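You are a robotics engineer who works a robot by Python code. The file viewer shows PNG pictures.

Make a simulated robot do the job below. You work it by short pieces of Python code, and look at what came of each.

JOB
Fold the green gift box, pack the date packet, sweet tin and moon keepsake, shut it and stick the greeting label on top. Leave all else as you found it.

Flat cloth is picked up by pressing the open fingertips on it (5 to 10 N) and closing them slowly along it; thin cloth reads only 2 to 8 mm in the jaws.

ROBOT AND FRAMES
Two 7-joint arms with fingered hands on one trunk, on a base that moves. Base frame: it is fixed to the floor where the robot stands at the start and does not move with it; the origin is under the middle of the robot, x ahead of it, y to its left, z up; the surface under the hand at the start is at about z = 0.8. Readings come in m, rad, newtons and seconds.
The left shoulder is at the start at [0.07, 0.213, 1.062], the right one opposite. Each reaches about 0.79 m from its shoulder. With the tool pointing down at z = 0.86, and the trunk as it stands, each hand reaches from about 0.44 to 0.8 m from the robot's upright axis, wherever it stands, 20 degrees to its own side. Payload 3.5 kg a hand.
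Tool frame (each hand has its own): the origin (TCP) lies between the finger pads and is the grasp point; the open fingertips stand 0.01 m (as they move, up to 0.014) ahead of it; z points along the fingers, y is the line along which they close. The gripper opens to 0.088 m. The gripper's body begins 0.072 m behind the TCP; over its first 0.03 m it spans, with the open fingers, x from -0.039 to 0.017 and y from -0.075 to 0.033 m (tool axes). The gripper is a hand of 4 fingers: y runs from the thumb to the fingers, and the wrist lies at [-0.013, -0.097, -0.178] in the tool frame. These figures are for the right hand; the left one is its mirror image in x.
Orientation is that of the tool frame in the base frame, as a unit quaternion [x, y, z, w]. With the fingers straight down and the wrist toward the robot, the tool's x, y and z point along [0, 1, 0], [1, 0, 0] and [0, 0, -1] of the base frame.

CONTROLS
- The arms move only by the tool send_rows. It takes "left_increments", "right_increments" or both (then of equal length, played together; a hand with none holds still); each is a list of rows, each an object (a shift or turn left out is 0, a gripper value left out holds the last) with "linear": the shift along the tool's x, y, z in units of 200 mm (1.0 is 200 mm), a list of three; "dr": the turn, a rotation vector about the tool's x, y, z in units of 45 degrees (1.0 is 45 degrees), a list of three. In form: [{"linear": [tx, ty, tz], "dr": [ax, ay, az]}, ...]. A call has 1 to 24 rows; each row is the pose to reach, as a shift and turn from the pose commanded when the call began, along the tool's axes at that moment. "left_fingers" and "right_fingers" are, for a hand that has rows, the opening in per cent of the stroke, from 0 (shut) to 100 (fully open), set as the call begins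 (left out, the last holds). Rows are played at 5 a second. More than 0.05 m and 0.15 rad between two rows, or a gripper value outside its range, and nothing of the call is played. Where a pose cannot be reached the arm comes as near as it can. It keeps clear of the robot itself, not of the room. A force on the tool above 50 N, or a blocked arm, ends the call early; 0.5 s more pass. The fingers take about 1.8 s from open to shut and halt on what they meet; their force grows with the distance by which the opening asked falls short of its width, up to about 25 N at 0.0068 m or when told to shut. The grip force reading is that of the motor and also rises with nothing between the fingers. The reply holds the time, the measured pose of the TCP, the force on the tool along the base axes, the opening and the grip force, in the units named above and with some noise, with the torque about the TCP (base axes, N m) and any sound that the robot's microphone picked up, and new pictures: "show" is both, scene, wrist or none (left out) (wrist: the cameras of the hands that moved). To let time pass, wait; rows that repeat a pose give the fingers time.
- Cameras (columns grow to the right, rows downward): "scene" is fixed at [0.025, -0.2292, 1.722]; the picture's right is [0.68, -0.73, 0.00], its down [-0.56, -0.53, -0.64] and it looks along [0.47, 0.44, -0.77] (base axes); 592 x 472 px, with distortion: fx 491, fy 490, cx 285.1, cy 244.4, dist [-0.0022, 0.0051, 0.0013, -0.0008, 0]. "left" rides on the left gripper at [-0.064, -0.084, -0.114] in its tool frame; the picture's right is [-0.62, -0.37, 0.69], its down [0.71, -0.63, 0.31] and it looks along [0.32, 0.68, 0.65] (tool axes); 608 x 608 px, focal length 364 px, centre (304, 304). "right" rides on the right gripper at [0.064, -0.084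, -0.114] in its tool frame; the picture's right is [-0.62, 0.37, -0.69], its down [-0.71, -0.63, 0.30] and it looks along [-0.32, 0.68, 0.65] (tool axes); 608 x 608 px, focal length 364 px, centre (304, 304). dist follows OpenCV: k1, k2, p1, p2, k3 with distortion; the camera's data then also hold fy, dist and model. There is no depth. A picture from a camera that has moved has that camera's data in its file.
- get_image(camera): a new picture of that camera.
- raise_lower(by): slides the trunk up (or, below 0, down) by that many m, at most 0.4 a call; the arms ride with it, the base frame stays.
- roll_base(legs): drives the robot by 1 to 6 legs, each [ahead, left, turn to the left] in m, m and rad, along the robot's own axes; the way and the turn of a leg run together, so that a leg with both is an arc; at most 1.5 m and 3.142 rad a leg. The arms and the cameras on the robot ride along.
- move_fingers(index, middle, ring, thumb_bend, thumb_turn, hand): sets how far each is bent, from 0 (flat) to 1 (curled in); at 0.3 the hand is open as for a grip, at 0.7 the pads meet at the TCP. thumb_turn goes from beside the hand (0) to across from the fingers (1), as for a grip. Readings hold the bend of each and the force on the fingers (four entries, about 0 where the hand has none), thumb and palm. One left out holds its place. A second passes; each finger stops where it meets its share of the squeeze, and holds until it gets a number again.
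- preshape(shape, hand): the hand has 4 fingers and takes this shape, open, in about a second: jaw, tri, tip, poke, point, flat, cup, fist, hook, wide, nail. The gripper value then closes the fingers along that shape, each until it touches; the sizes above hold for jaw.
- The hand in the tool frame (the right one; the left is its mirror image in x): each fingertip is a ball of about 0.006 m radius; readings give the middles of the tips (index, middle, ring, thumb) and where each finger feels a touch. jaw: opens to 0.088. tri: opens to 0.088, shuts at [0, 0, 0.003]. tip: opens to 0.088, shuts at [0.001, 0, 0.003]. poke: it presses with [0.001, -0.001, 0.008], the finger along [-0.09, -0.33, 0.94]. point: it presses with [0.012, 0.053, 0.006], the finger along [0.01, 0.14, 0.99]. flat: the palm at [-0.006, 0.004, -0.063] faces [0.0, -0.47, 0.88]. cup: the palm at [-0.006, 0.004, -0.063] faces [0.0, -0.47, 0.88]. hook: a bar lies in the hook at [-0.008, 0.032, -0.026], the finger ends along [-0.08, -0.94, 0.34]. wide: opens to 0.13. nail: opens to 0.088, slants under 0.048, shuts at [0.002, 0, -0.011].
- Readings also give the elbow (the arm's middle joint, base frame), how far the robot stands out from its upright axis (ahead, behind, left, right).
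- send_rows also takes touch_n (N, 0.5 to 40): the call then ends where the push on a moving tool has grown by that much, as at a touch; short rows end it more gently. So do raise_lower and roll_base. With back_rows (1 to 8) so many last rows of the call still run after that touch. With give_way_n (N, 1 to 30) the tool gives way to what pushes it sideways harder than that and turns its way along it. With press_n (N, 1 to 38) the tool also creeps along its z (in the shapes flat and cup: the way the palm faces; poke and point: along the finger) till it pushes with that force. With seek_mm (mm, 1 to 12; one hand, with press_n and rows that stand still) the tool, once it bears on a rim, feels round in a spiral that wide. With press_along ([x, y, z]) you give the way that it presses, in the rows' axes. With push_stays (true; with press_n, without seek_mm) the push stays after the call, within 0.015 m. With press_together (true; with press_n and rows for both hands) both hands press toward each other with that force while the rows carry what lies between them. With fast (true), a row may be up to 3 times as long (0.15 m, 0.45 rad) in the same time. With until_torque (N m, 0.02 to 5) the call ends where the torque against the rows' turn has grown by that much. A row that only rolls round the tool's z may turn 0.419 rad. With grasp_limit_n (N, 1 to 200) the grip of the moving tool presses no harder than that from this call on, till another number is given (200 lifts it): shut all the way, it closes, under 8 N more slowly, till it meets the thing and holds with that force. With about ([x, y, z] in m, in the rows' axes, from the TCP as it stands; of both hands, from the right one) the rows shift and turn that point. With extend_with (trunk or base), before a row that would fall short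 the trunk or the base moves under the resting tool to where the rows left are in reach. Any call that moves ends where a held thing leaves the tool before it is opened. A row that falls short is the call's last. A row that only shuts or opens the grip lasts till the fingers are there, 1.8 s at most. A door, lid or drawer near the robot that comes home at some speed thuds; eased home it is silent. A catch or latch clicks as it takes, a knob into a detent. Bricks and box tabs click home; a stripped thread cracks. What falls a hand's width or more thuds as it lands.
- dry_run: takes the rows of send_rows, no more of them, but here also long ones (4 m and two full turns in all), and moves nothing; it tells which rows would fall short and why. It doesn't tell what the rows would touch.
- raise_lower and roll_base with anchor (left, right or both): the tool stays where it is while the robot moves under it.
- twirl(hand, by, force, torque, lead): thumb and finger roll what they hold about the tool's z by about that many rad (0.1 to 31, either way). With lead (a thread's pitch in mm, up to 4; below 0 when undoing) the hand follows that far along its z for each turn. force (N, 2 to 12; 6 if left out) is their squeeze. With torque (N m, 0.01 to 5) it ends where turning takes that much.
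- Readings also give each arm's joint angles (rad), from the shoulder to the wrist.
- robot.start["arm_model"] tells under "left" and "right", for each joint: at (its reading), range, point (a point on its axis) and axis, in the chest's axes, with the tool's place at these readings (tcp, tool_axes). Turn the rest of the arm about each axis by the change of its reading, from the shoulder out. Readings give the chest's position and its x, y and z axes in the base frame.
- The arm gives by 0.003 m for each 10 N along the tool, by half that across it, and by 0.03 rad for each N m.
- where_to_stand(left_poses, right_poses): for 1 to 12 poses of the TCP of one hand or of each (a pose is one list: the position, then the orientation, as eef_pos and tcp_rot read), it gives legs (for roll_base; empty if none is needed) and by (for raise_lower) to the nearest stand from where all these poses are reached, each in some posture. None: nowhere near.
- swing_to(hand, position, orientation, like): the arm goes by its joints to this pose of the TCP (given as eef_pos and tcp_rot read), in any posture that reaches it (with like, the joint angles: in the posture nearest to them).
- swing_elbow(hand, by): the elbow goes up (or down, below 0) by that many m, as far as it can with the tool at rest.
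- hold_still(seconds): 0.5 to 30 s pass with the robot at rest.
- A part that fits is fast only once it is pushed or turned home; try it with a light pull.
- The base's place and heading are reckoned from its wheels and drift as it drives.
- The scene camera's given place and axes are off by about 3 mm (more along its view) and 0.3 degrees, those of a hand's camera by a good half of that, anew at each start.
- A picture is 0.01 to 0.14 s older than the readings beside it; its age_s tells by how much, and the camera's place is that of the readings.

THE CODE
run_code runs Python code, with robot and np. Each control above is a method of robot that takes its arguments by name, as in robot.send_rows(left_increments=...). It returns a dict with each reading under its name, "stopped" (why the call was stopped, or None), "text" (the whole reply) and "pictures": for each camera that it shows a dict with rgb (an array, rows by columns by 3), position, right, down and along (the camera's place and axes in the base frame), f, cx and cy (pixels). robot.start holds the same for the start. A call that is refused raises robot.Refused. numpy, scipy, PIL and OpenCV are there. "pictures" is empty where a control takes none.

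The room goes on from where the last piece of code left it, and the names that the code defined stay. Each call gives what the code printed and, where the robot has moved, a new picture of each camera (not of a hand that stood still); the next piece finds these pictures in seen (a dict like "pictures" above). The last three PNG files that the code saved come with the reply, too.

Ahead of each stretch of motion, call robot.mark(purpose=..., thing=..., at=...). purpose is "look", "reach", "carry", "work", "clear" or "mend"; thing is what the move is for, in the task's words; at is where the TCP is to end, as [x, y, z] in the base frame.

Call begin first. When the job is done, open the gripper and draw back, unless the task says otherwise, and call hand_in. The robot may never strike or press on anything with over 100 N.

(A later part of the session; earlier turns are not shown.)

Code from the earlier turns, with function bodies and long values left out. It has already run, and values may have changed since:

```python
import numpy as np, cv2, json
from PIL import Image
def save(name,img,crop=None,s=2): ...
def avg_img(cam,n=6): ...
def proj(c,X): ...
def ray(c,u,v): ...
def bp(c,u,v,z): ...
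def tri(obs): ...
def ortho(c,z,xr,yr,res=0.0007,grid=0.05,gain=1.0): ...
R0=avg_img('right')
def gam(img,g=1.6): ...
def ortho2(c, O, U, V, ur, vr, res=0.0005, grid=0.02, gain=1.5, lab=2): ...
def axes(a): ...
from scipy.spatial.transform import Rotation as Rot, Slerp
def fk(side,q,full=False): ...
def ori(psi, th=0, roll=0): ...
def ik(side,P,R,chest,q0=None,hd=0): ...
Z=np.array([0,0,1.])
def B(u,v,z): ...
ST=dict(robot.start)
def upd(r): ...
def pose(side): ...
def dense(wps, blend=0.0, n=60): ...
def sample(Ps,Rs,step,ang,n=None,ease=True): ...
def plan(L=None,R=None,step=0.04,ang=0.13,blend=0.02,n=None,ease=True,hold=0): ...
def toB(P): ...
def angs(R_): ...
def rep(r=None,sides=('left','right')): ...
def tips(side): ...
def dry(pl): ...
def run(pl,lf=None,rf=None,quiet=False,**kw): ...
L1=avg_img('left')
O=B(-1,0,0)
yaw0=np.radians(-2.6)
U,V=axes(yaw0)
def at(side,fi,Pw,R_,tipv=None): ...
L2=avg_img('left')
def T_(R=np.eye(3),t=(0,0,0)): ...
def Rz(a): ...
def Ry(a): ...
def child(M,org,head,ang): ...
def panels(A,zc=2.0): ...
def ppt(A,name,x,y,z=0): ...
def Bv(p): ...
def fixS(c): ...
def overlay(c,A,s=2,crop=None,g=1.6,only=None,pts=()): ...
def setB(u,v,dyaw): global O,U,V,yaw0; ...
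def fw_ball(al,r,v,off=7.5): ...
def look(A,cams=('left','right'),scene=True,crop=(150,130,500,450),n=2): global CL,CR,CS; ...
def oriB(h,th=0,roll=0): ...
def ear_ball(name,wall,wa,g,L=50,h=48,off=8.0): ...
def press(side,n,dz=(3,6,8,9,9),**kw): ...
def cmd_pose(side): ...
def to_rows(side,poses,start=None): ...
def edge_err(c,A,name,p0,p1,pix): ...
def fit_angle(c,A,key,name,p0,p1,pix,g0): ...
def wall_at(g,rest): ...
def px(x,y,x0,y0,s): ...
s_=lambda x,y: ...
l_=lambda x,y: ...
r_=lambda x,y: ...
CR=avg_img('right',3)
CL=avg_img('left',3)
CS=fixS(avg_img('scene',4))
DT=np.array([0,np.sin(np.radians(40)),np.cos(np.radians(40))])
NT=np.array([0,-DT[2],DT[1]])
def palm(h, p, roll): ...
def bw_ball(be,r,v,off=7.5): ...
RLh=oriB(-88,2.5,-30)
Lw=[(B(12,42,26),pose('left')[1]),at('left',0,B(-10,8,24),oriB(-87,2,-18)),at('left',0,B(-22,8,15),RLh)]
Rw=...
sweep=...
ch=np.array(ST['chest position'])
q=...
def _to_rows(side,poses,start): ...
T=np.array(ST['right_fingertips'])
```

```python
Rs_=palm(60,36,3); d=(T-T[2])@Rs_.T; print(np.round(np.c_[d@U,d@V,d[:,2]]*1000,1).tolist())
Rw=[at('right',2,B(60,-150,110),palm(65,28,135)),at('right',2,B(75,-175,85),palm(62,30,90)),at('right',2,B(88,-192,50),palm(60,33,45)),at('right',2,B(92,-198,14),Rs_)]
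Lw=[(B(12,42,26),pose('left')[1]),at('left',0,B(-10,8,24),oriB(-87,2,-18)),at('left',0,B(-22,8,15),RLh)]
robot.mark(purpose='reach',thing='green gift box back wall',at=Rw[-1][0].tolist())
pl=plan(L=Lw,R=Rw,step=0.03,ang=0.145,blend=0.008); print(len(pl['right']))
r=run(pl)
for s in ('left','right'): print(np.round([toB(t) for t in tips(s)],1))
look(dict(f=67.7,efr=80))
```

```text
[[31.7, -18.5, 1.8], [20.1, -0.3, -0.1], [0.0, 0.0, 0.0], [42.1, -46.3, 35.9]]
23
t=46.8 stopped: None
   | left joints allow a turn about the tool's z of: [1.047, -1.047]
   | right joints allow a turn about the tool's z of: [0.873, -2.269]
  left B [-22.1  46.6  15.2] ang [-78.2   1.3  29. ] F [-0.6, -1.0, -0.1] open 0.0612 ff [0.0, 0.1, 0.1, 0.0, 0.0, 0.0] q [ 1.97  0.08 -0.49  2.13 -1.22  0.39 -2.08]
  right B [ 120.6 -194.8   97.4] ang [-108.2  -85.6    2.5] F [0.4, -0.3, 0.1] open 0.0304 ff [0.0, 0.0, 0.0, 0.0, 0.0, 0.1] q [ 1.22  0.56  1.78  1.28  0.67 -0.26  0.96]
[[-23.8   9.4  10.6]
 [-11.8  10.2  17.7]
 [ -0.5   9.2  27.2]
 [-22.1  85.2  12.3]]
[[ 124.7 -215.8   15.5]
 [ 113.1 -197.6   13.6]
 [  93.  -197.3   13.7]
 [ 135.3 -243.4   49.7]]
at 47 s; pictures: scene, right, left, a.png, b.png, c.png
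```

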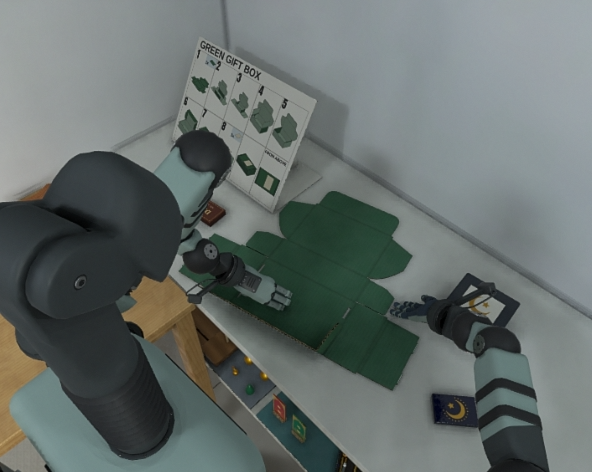

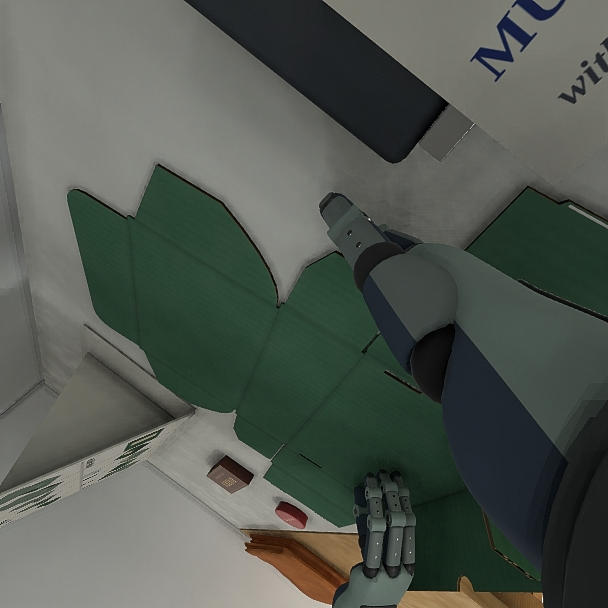

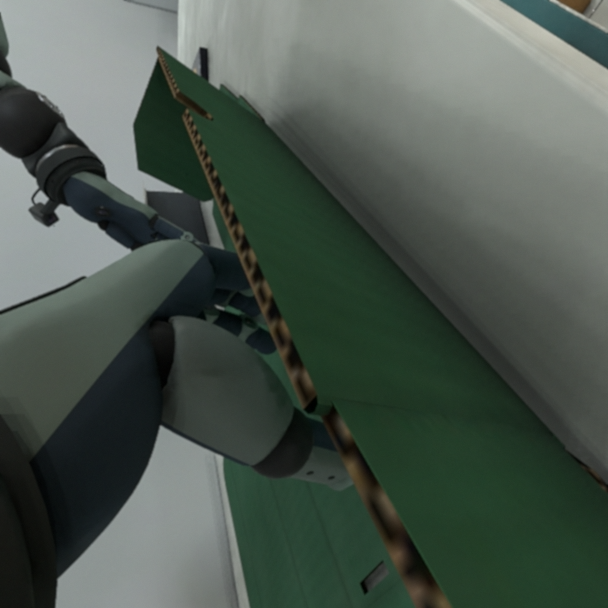

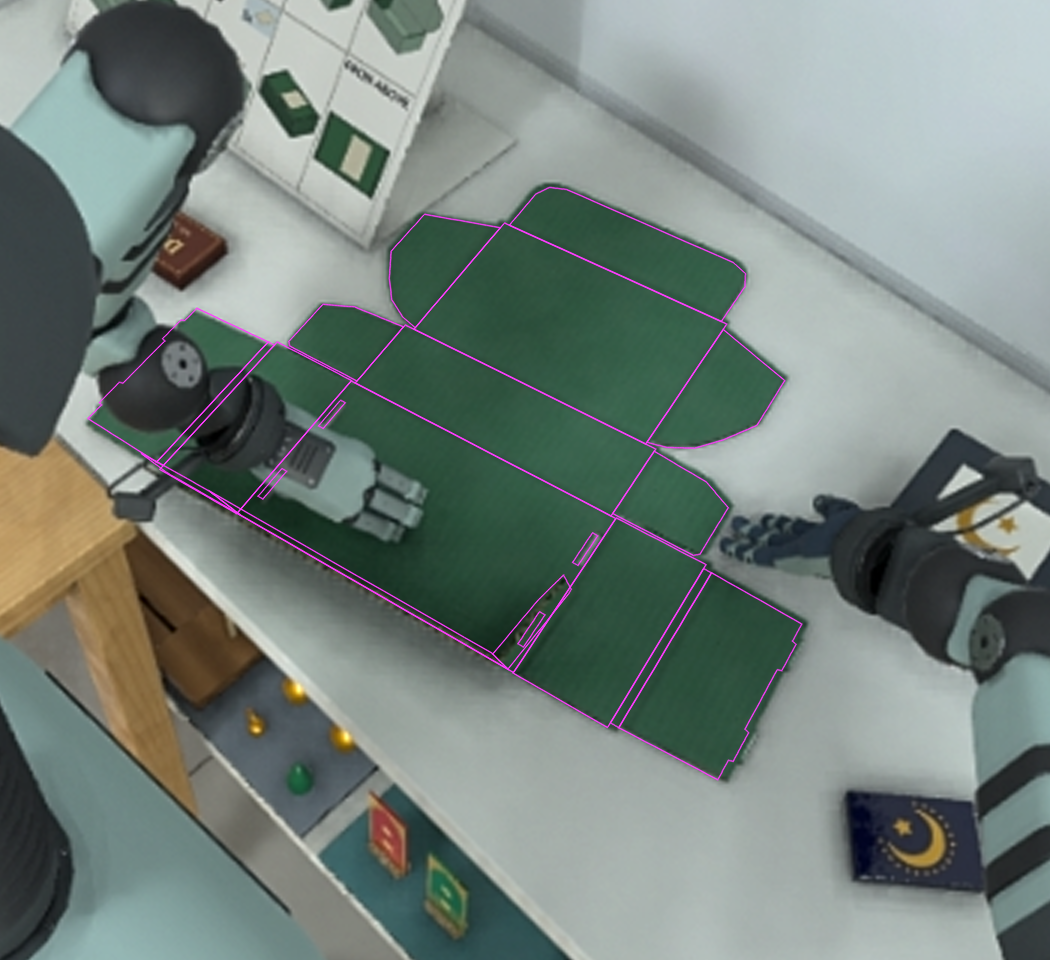

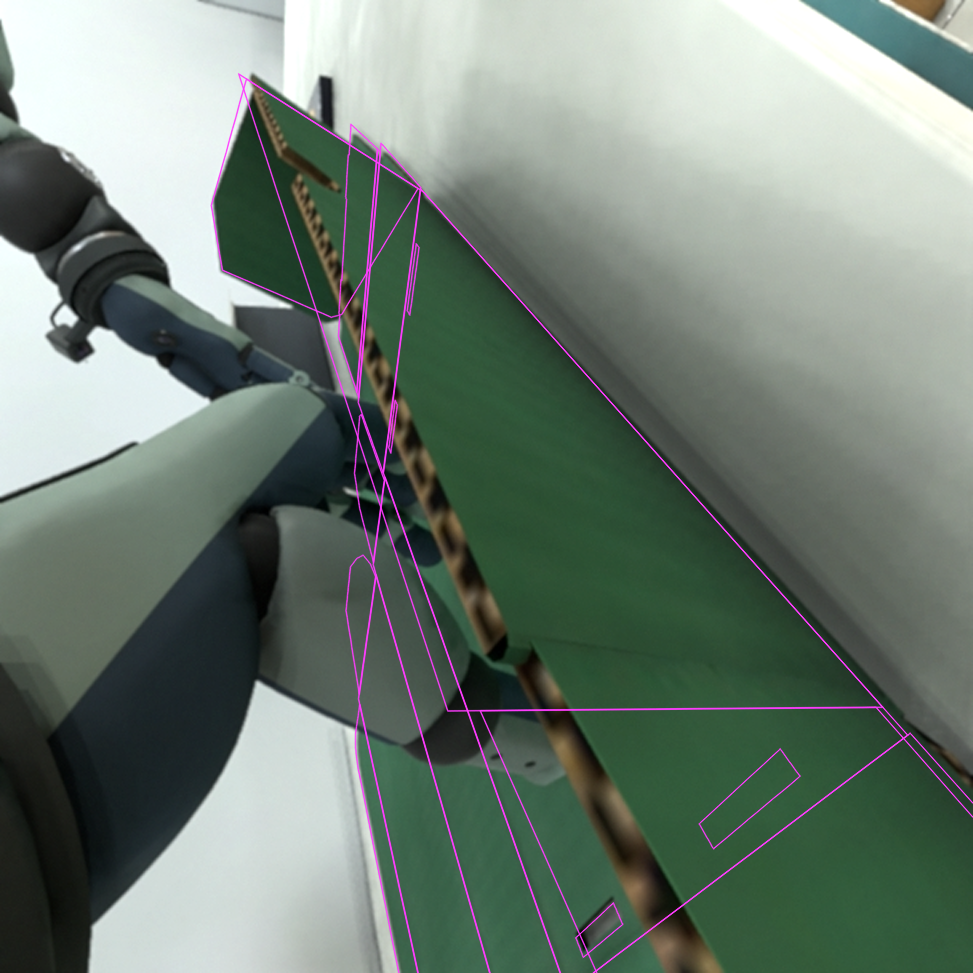

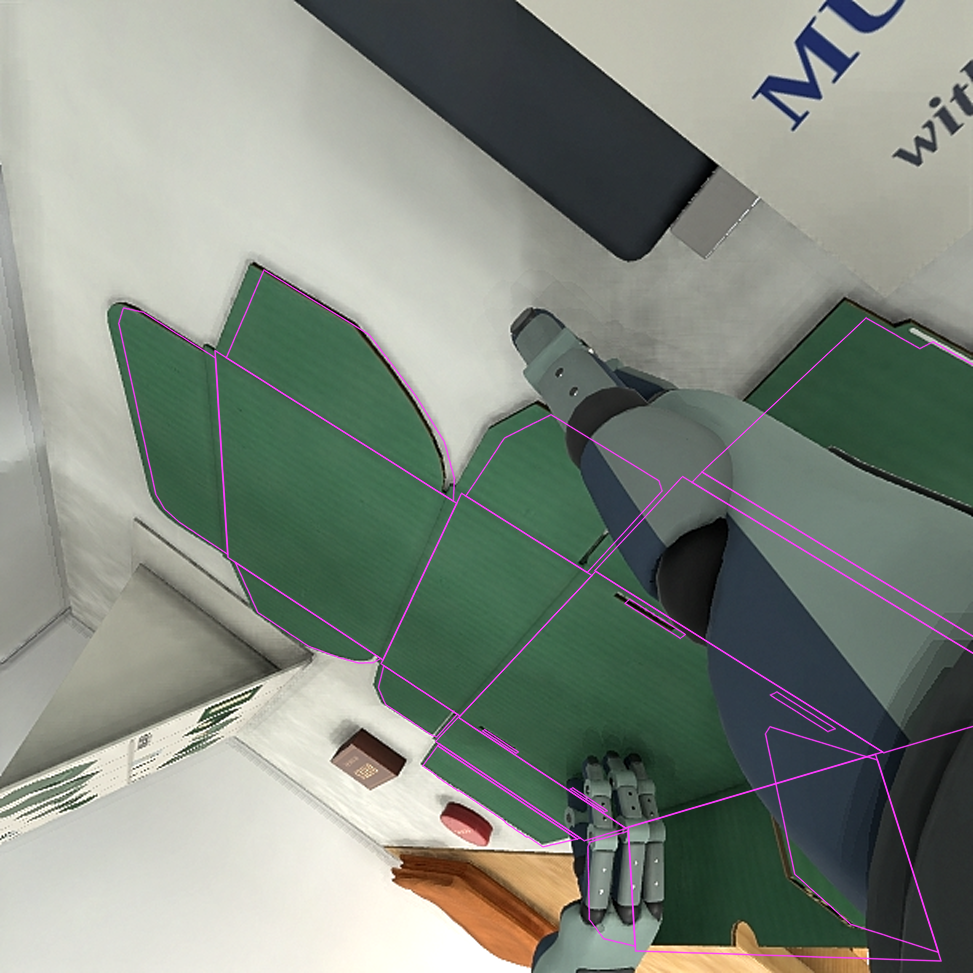

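```python
print(fit_angle(CL,{},'f','f',(72.5,-100),(72.5,100),np.array([(330,255),(470,600)])/1.6,70))
Image.fromarray(ortho2(CR,O+[0,0,0.003],U,V,(-0.08,0.37),(-0.30,0.2),0.0005,grid=0.02)).save('a.png')
Image.fromarray(ortho2(CS,O+[0,0,0.003],U,V,(-0.1,0.37),(-0.30,0.3),0.0005,grid=0.02)).save('b.png')
P_,R_=pose('right'); print(R_.T@(CR['position']-P_),CR['age_s'])
```

```text
(np.float64(64.6), array([ 1.7, -0.7]))
[ 0.0651 -0.0847 -0.1139] 0.079
at 47 s; pictures: a.png, b.png
```

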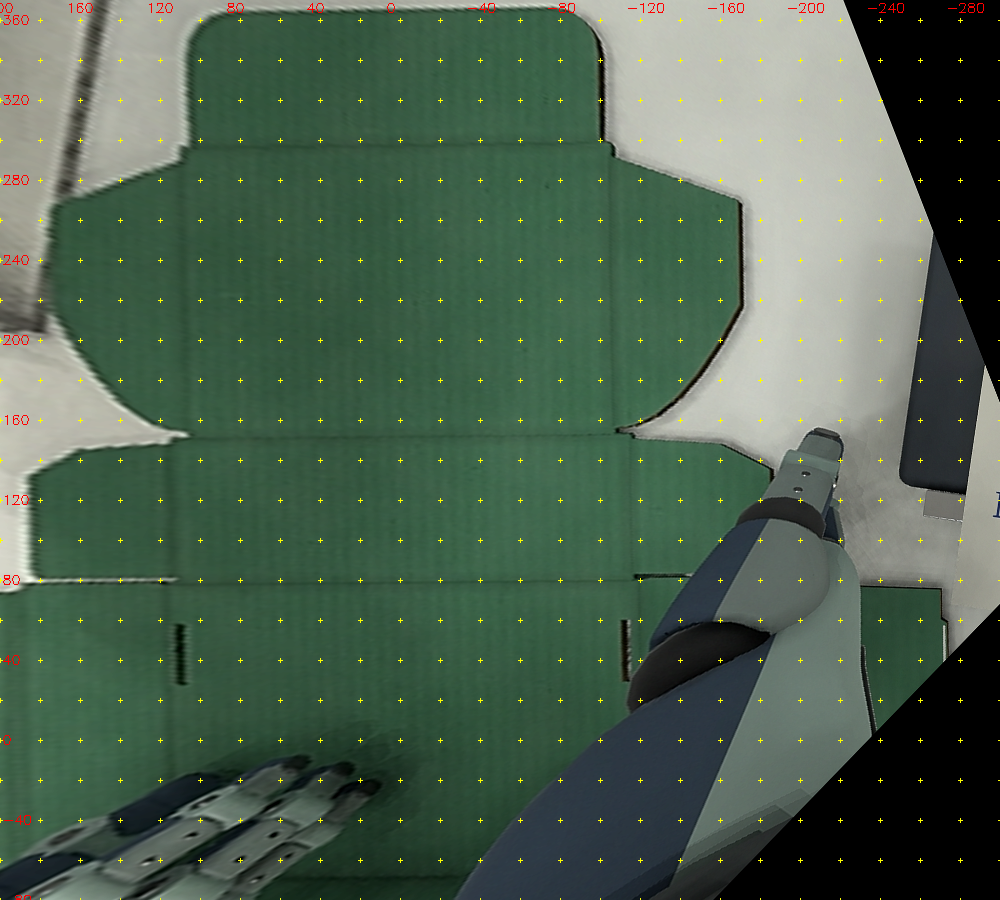

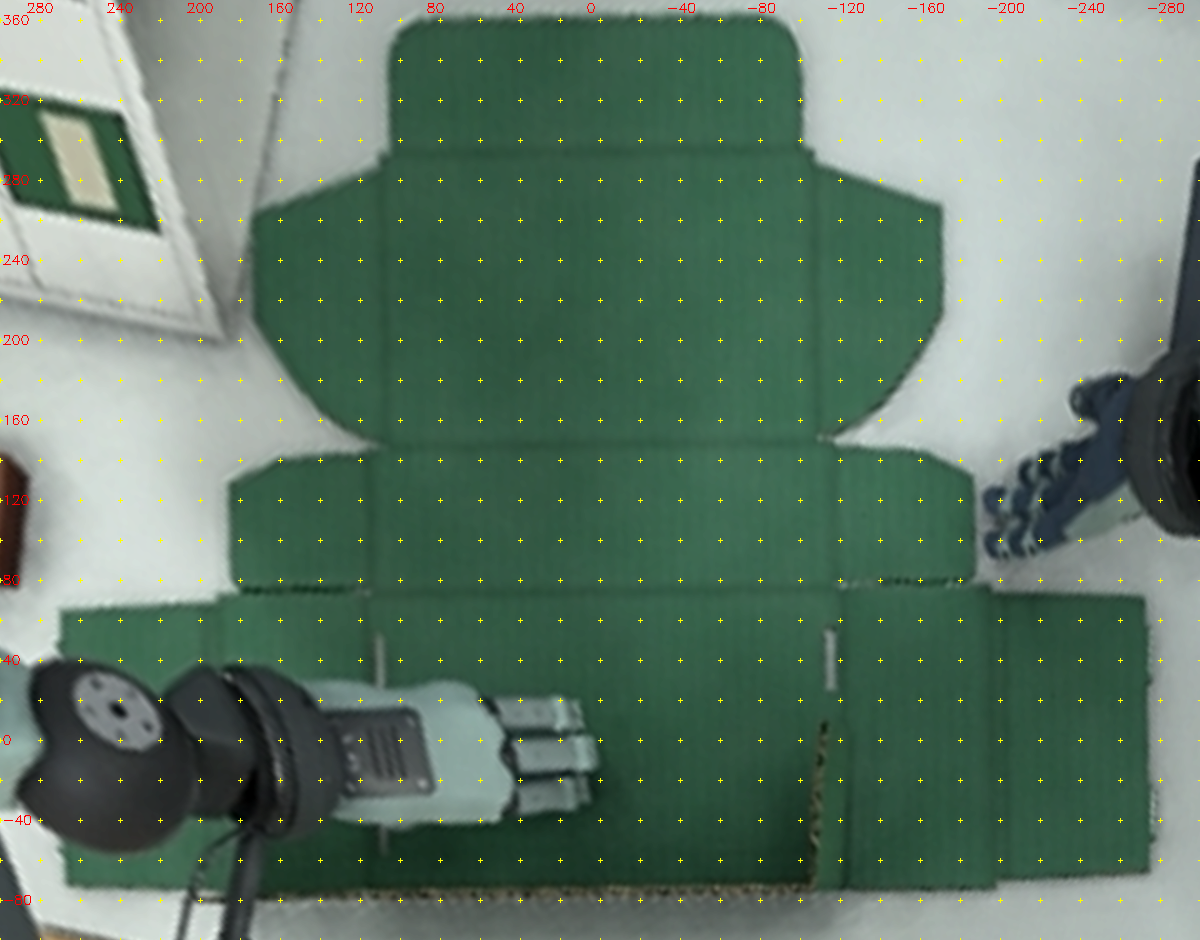

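```python
setB(1.5,-1.5,0.5)
robot.mark(purpose='work',thing='green gift box',at=(pose('left')[0]-Z*0.003).tolist())
r=press('left',24,dz=(2,4,6,7,7,7))
print(np.round([toB(t) for t in tips('left')],1))
Rs_=palm(60,36,3)
robot.mark(purpose='work',thing='green gift box back wall',at=at('right',2,B(96,-187,7),Rs_)[0].tolist())
P_,R_=pose('right')
r=run({'right':[at('right',2,B(93,-197,z),Rs_) for z in (11,8.5,7.5,7,7,7)]},press_n=3,press_along=(R_.T@-Z).tolist())
print(np.round([toB(t) for t in tips('right')],1))
```

```text
O [0.467  0.1584 0.8   ] yaw 10.4
t=48.5 stopped: None
   | left joints allow a turn about the tool's z of: [1.047, -1.047]
  left B [-24.4  48.2  13.6] ang [-78.    2.1  29.7] F [-4.8, 5.0, 25.1] open 0.0607 ff [17.8, 0.1, 0.1, 0.0, 8.4, 0.0] q [ 1.95  0.09 -0.48  2.11 -1.23  0.39 -2.09]
[[-26.3  11.8  10.1]
 [-14.6  11.6  16.7]
 [ -3.5  10.7  26.4]
 [-22.7  86.7  10.7]]
t=50.2 stopped: None
   | right joints allow a turn about the tool's z of: [0.698, -2.269]
  right B [ 121.3 -193.9   90.9] ang [-108.2  -85.1    2.3] F [-0.9, 1.0, 5.9] open 0.0304 ff [0.0, 3.3, 2.7, 0.0, 0.0, 0.0] q [ 1.21  0.53  1.77  1.21  0.65 -0.3   0.93]
[[ 125.5 -213.9    8.8]
 [ 113.6 -195.6    5.8]
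 [  92.1 -194.6    5.2]
 [ 135.8 -242.    42.7]]
at 50 s; pictures: scene, right
```

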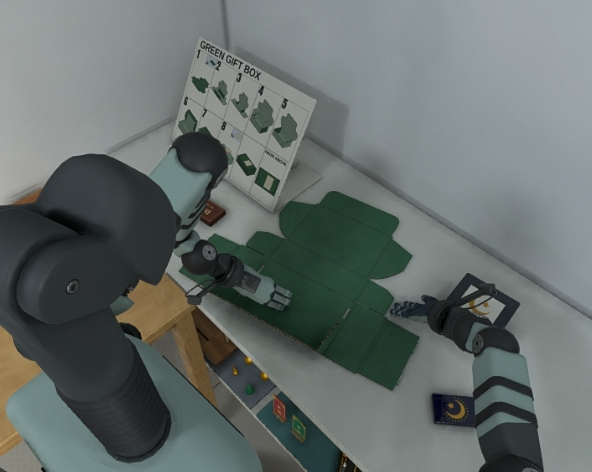

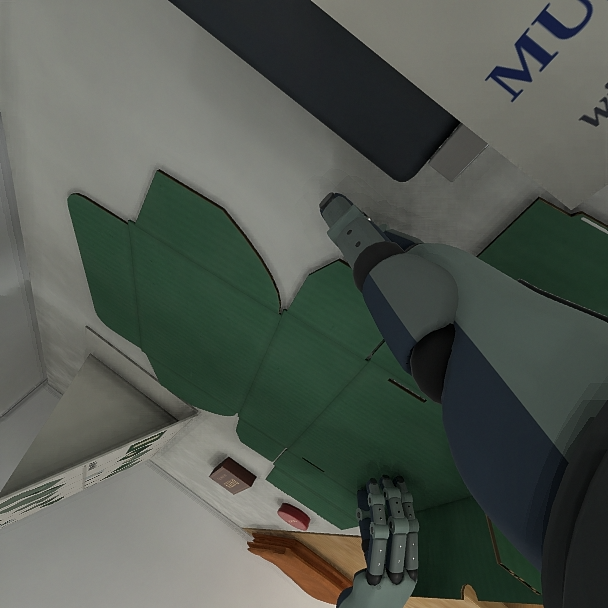

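```python
P_,R_=cmd_pose('right')
r=run({'right':[(P_+V*d/1000+U*d*0.3/1000,R_) for d in (2,4,6,8,10,10,10)]},press_n=3,press_along=(R_.T@-Z).tolist())
rep(sides=('left',)); print(np.round([toB(t) for t in tips('right')],1))
CR=avg_img('right',2); save('a.png',gam(CR['rgb'],1.8),(230,150,450,400),4)
CS=fixS(avg_img('scene',4)); Image.fromarray(overlay(CS,dict(f=64,efr=78),8,(330,260,450,360))).save('b.png')
```

```text
t=52.1 stopped: None
   | right joints allow a turn about the tool's z of: [0.698, -2.269]
  right B [ 124.5 -185.6   95. ] ang [-108.2  -85.6    2.2] F [-0.5, -1.2, 4.3] open 0.0304 ff [0.1, 4.8, 0.1, 0.0, 0.0, 0.0] q [ 1.23  0.51  1.77  1.21  0.66 -0.28  0.95]
  left B [-22.9  48.8  13.6] ang [-77.8   1.8  29.8] F [-1.7, 4.2, 23.5] open 0.0605 ff [14.5, 0.0, 0.0, 0.1, 8.5, 0.0] q [ 1.95  0.09 -0.48  2.11 -1.23  0.4  -2.09]
[[ 128.3 -206.    13. ]
 [ 116.7 -190.1    6.5]
 [  95.1 -192.4    5.6]
 [ 138.8 -233.9   47. ]]
at 52 s; pictures: scene, right, a.png, b.png
```

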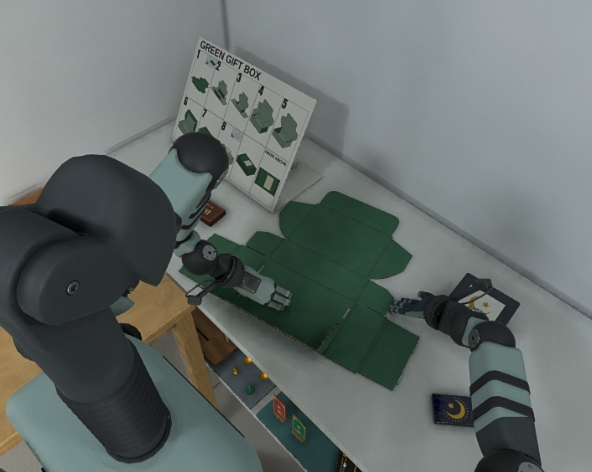

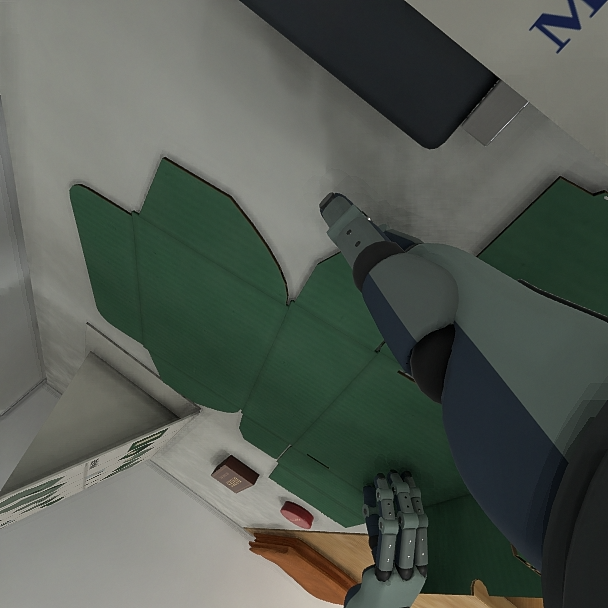

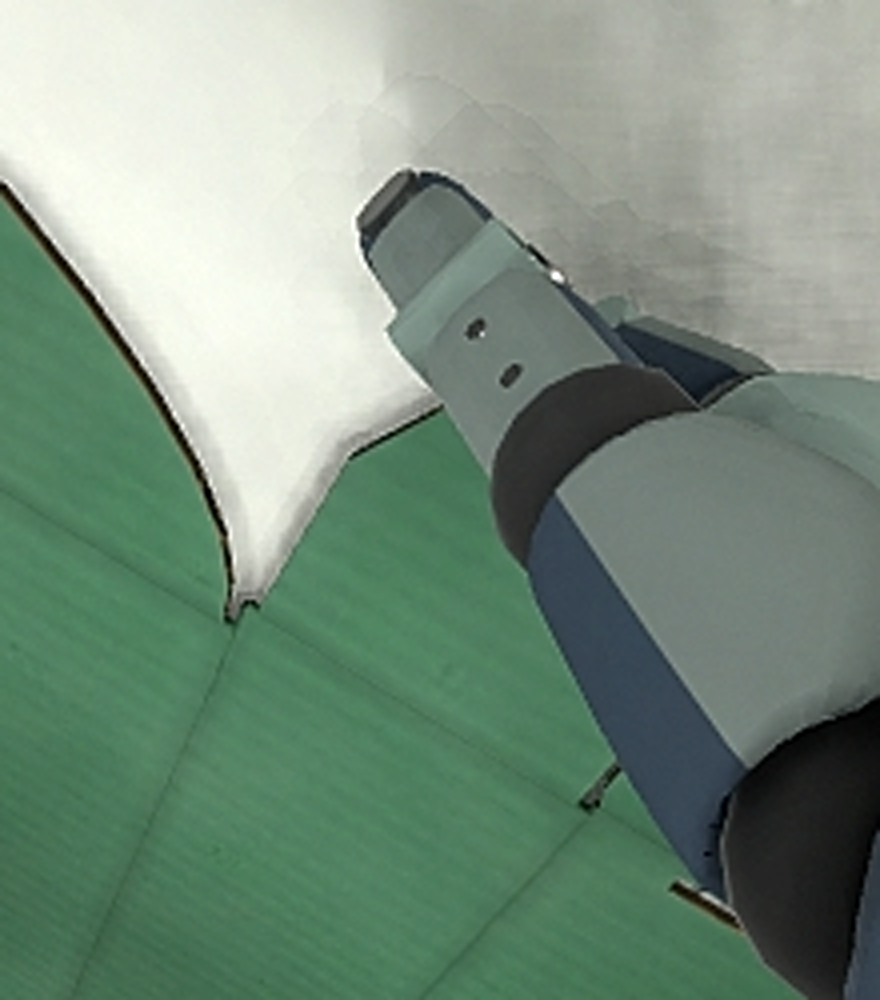

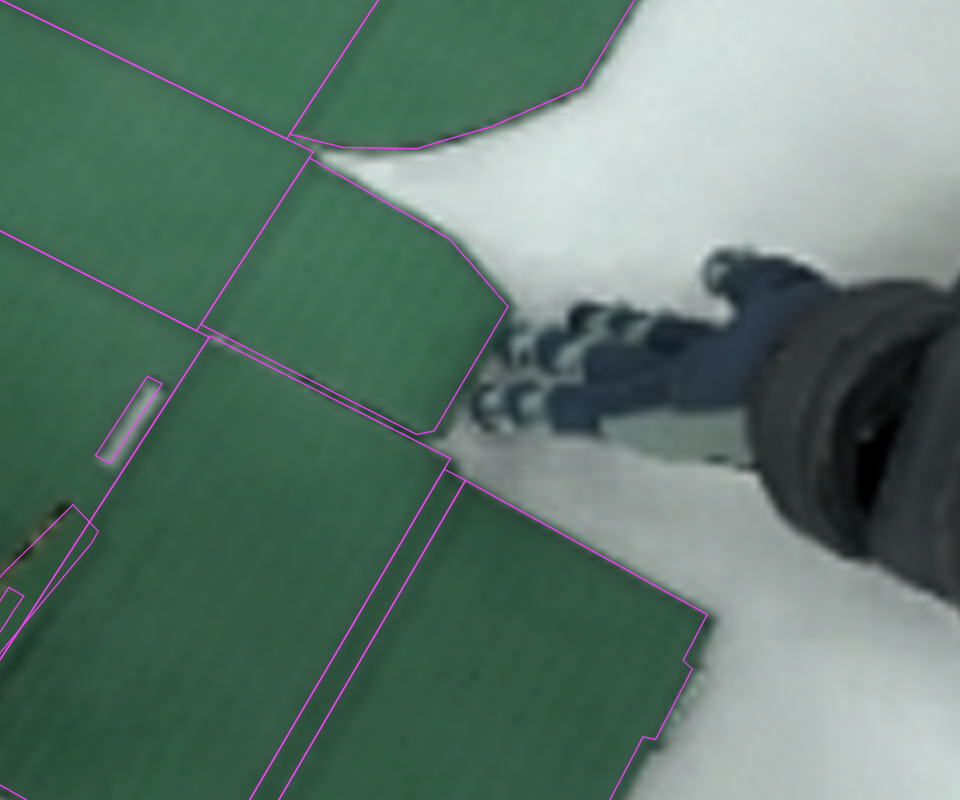

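```python
print(ST['right_fingertips'],ST['right_bend'])
P_,R_=cmd_pose('right')
r=run({'right':[(P_+V*d/1000+U*d*0.3/1000,R_) for d in (2,4,6,8,8,8)]})
rep(sides=('left',)); print(np.round([toB(t) for t in tips('right')],1)); print(ST['right_fingertips'],ST['right_bend'])
print([l for l in r['text'].split('\n') if 'touch' in l])
CS=fixS(avg_img('scene',4)); Image.fromarray(overlay(CS,dict(f=64,efr=78),8,(330,260,450,360))).save('b.png')
```

```text
[[0.01, 0.0812, -0.0217], [-0.008, 0.0875, -0.0137], [-0.026, 0.0869, -0.026], [0.0338, 0.0468, -0.0389]] [0.0, 0.0, 0.0, 0.32, 0.01]
t=53.7 stopped: None
   | right joints allow a turn about the tool's z of: [0.698, -2.094]
  right B [ 126.2 -179.9   96.2] ang [-108.4  -85.9    2.3] F [-1.0, -3.2, 7.0] open 0.0304 ff [0.0, 8.0, 0.0, 0.0, 0.0, 0.0] q [ 1.24  0.49  1.76  1.2   0.66 -0.27  0.96]
  left B [-23.   48.7  13.5] ang [-78.1   1.7  29.6] F [-0.9, 4.2, 22.8] open 0.0608 ff [13.8, 0.1, 0.0, 0.0, 8.8, 0.0] q [ 1.95  0.09 -0.48  2.11 -1.22  0.4  -2.09]
[[ 129.8 -201.    14.3]
 [ 118.  -186.2    6.7]
 [  97.3 -180.6   12.1]
 [ 140.2 -228.7   48.6]]
[[0.01, 0.0812, -0.0217], [-0.0078, 0.0885, -0.0148], [-0.0283, 0.082, -0.0195], [0.0338, 0.0468, -0.0389]] [0.0, 0.0, 0.0, 0.32, 0.01]
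['left_touch: [[-0.0082, 0.0395, 0.009], -, -, [-0.0033, -0.0419, 0.0093]]', 'right_touch: [-, [-0.01, 0.0942, -0.0146], -, -]']
at 54 s; pictures: scene, right, b.png
```

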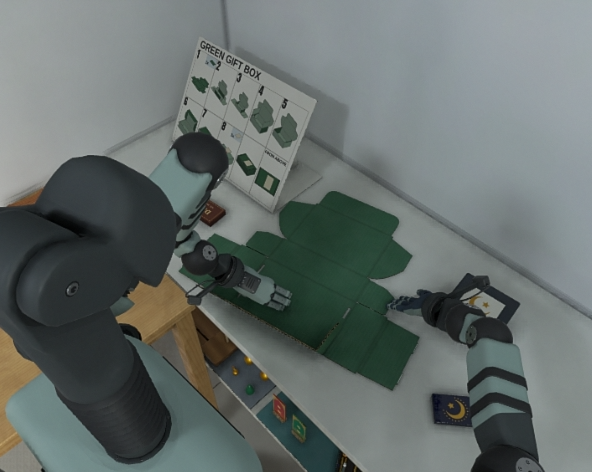

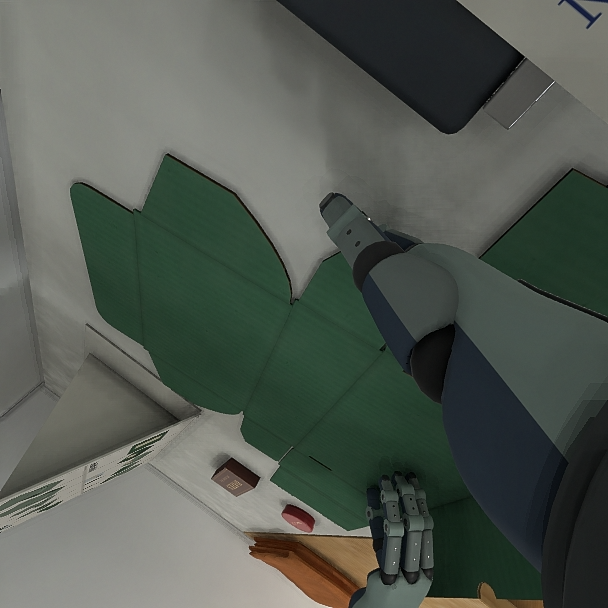

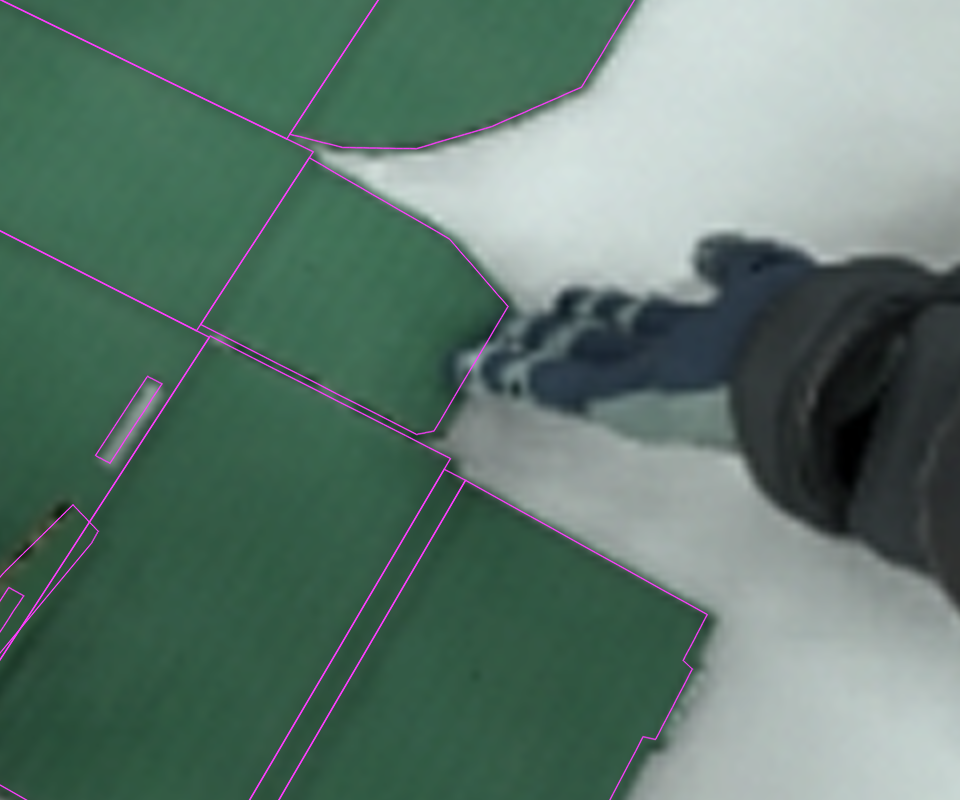

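```python
CS=fixS(avg_img('scene',12)); CL=avg_img('left',4); CR=avg_img('right',4)
Image.fromarray(overlay(CS,dict(f=64,efr=78),16,(370,285,430,335),1.8,pts=tips('right'))).save('a.png')
Image.fromarray(overlay(CL,dict(f=64,efr=78),6,(130,190,290,350),2.0,only=['ebr','b','dr'],pts=tips('right'))).save('b.png')
Image.fromarray(overlay(CR,dict(f=64,efr=78),5,(270,180,470,400),2.0,only=['ebr','b','dr'],pts=tips('right'))).save('c.png')
```

```text
at 54 s; pictures: a.png, b.png, c.png
```

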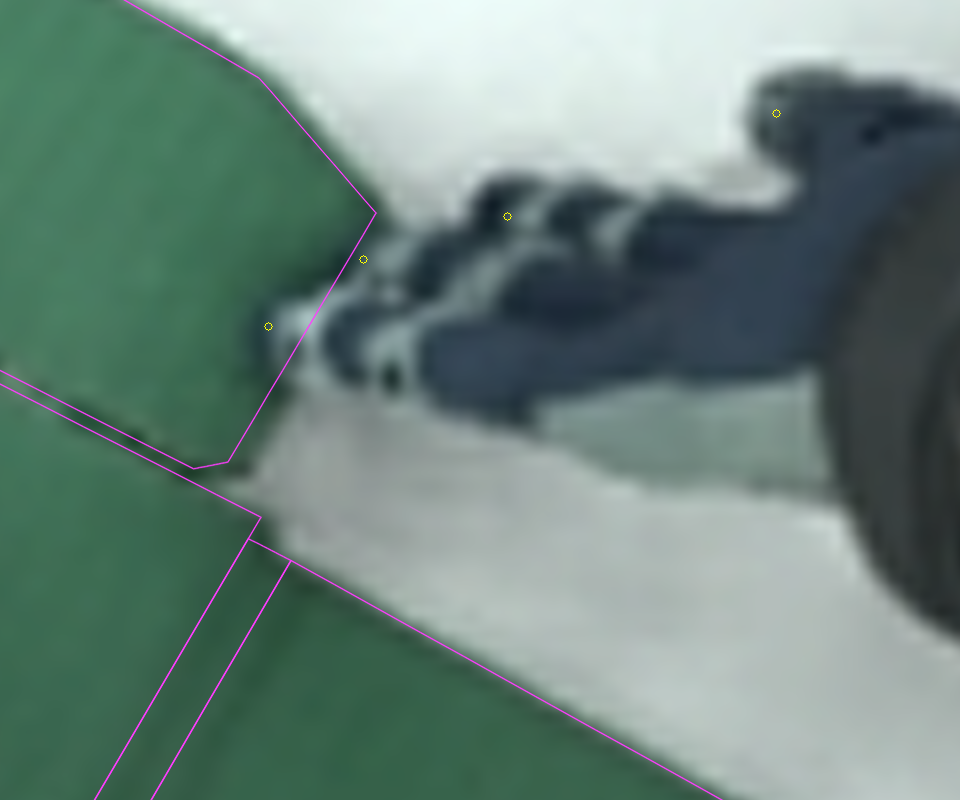

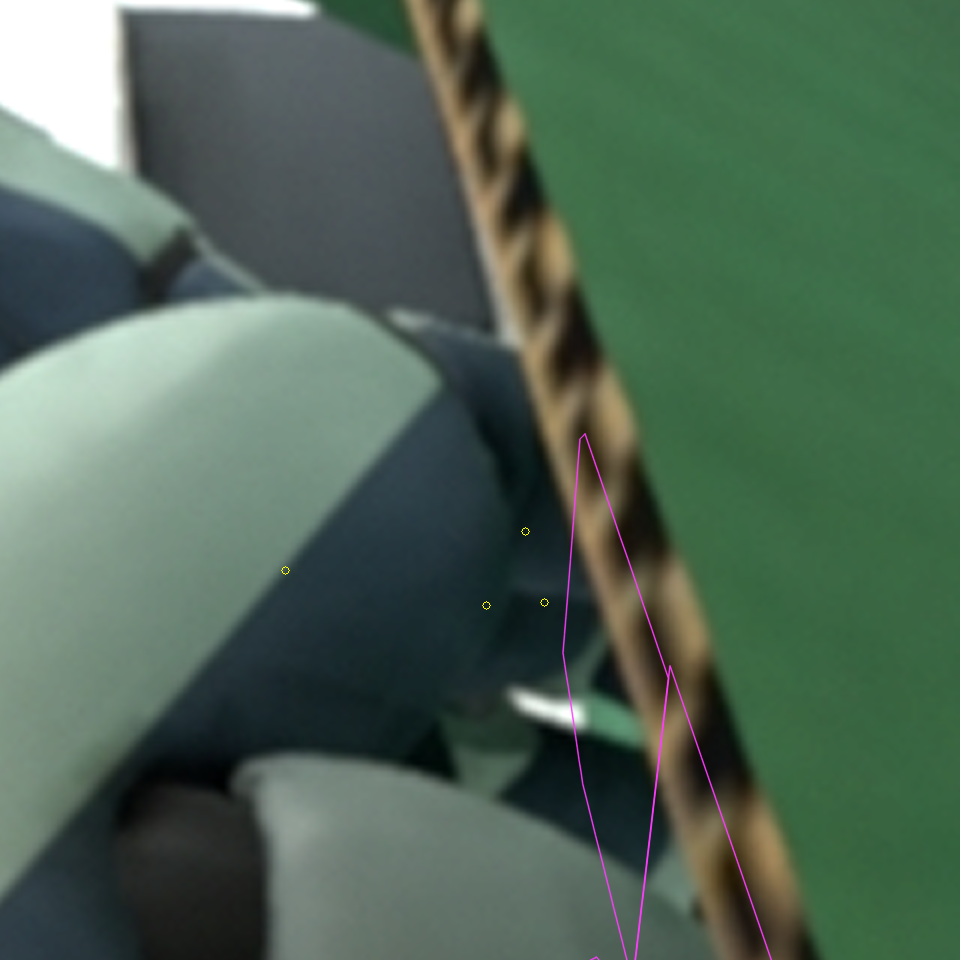

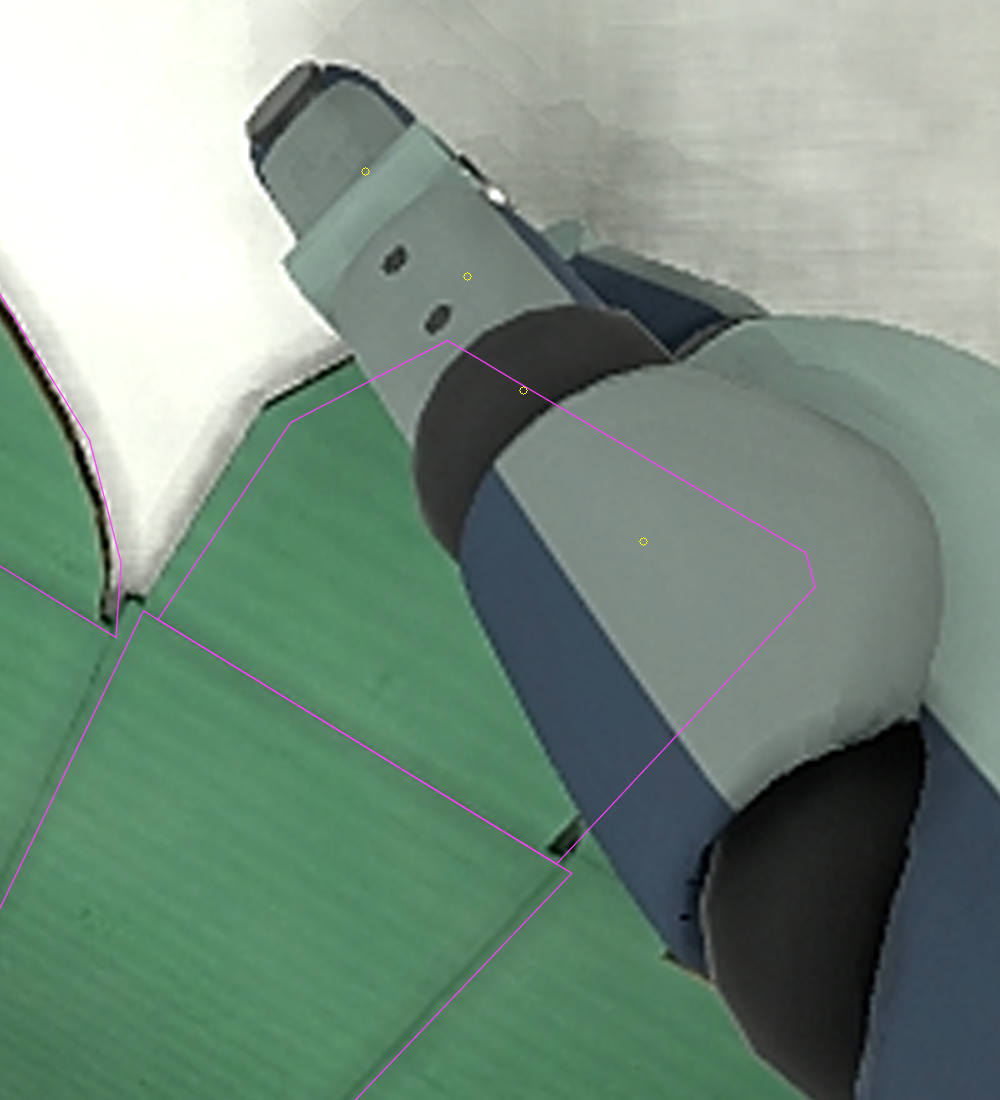

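```python
save('a.png',gam(L2['rgb'],1.6),(105,0,265,130),7)
save('b.png',gam(L1['rgb'],2.2),(320,405,420,500),9)
save('c.png',gam(R0['rgb'],2.0),(185,430,295,525),9)
```

```text
at 54 s; pictures: a.png, b.png, c.png
```

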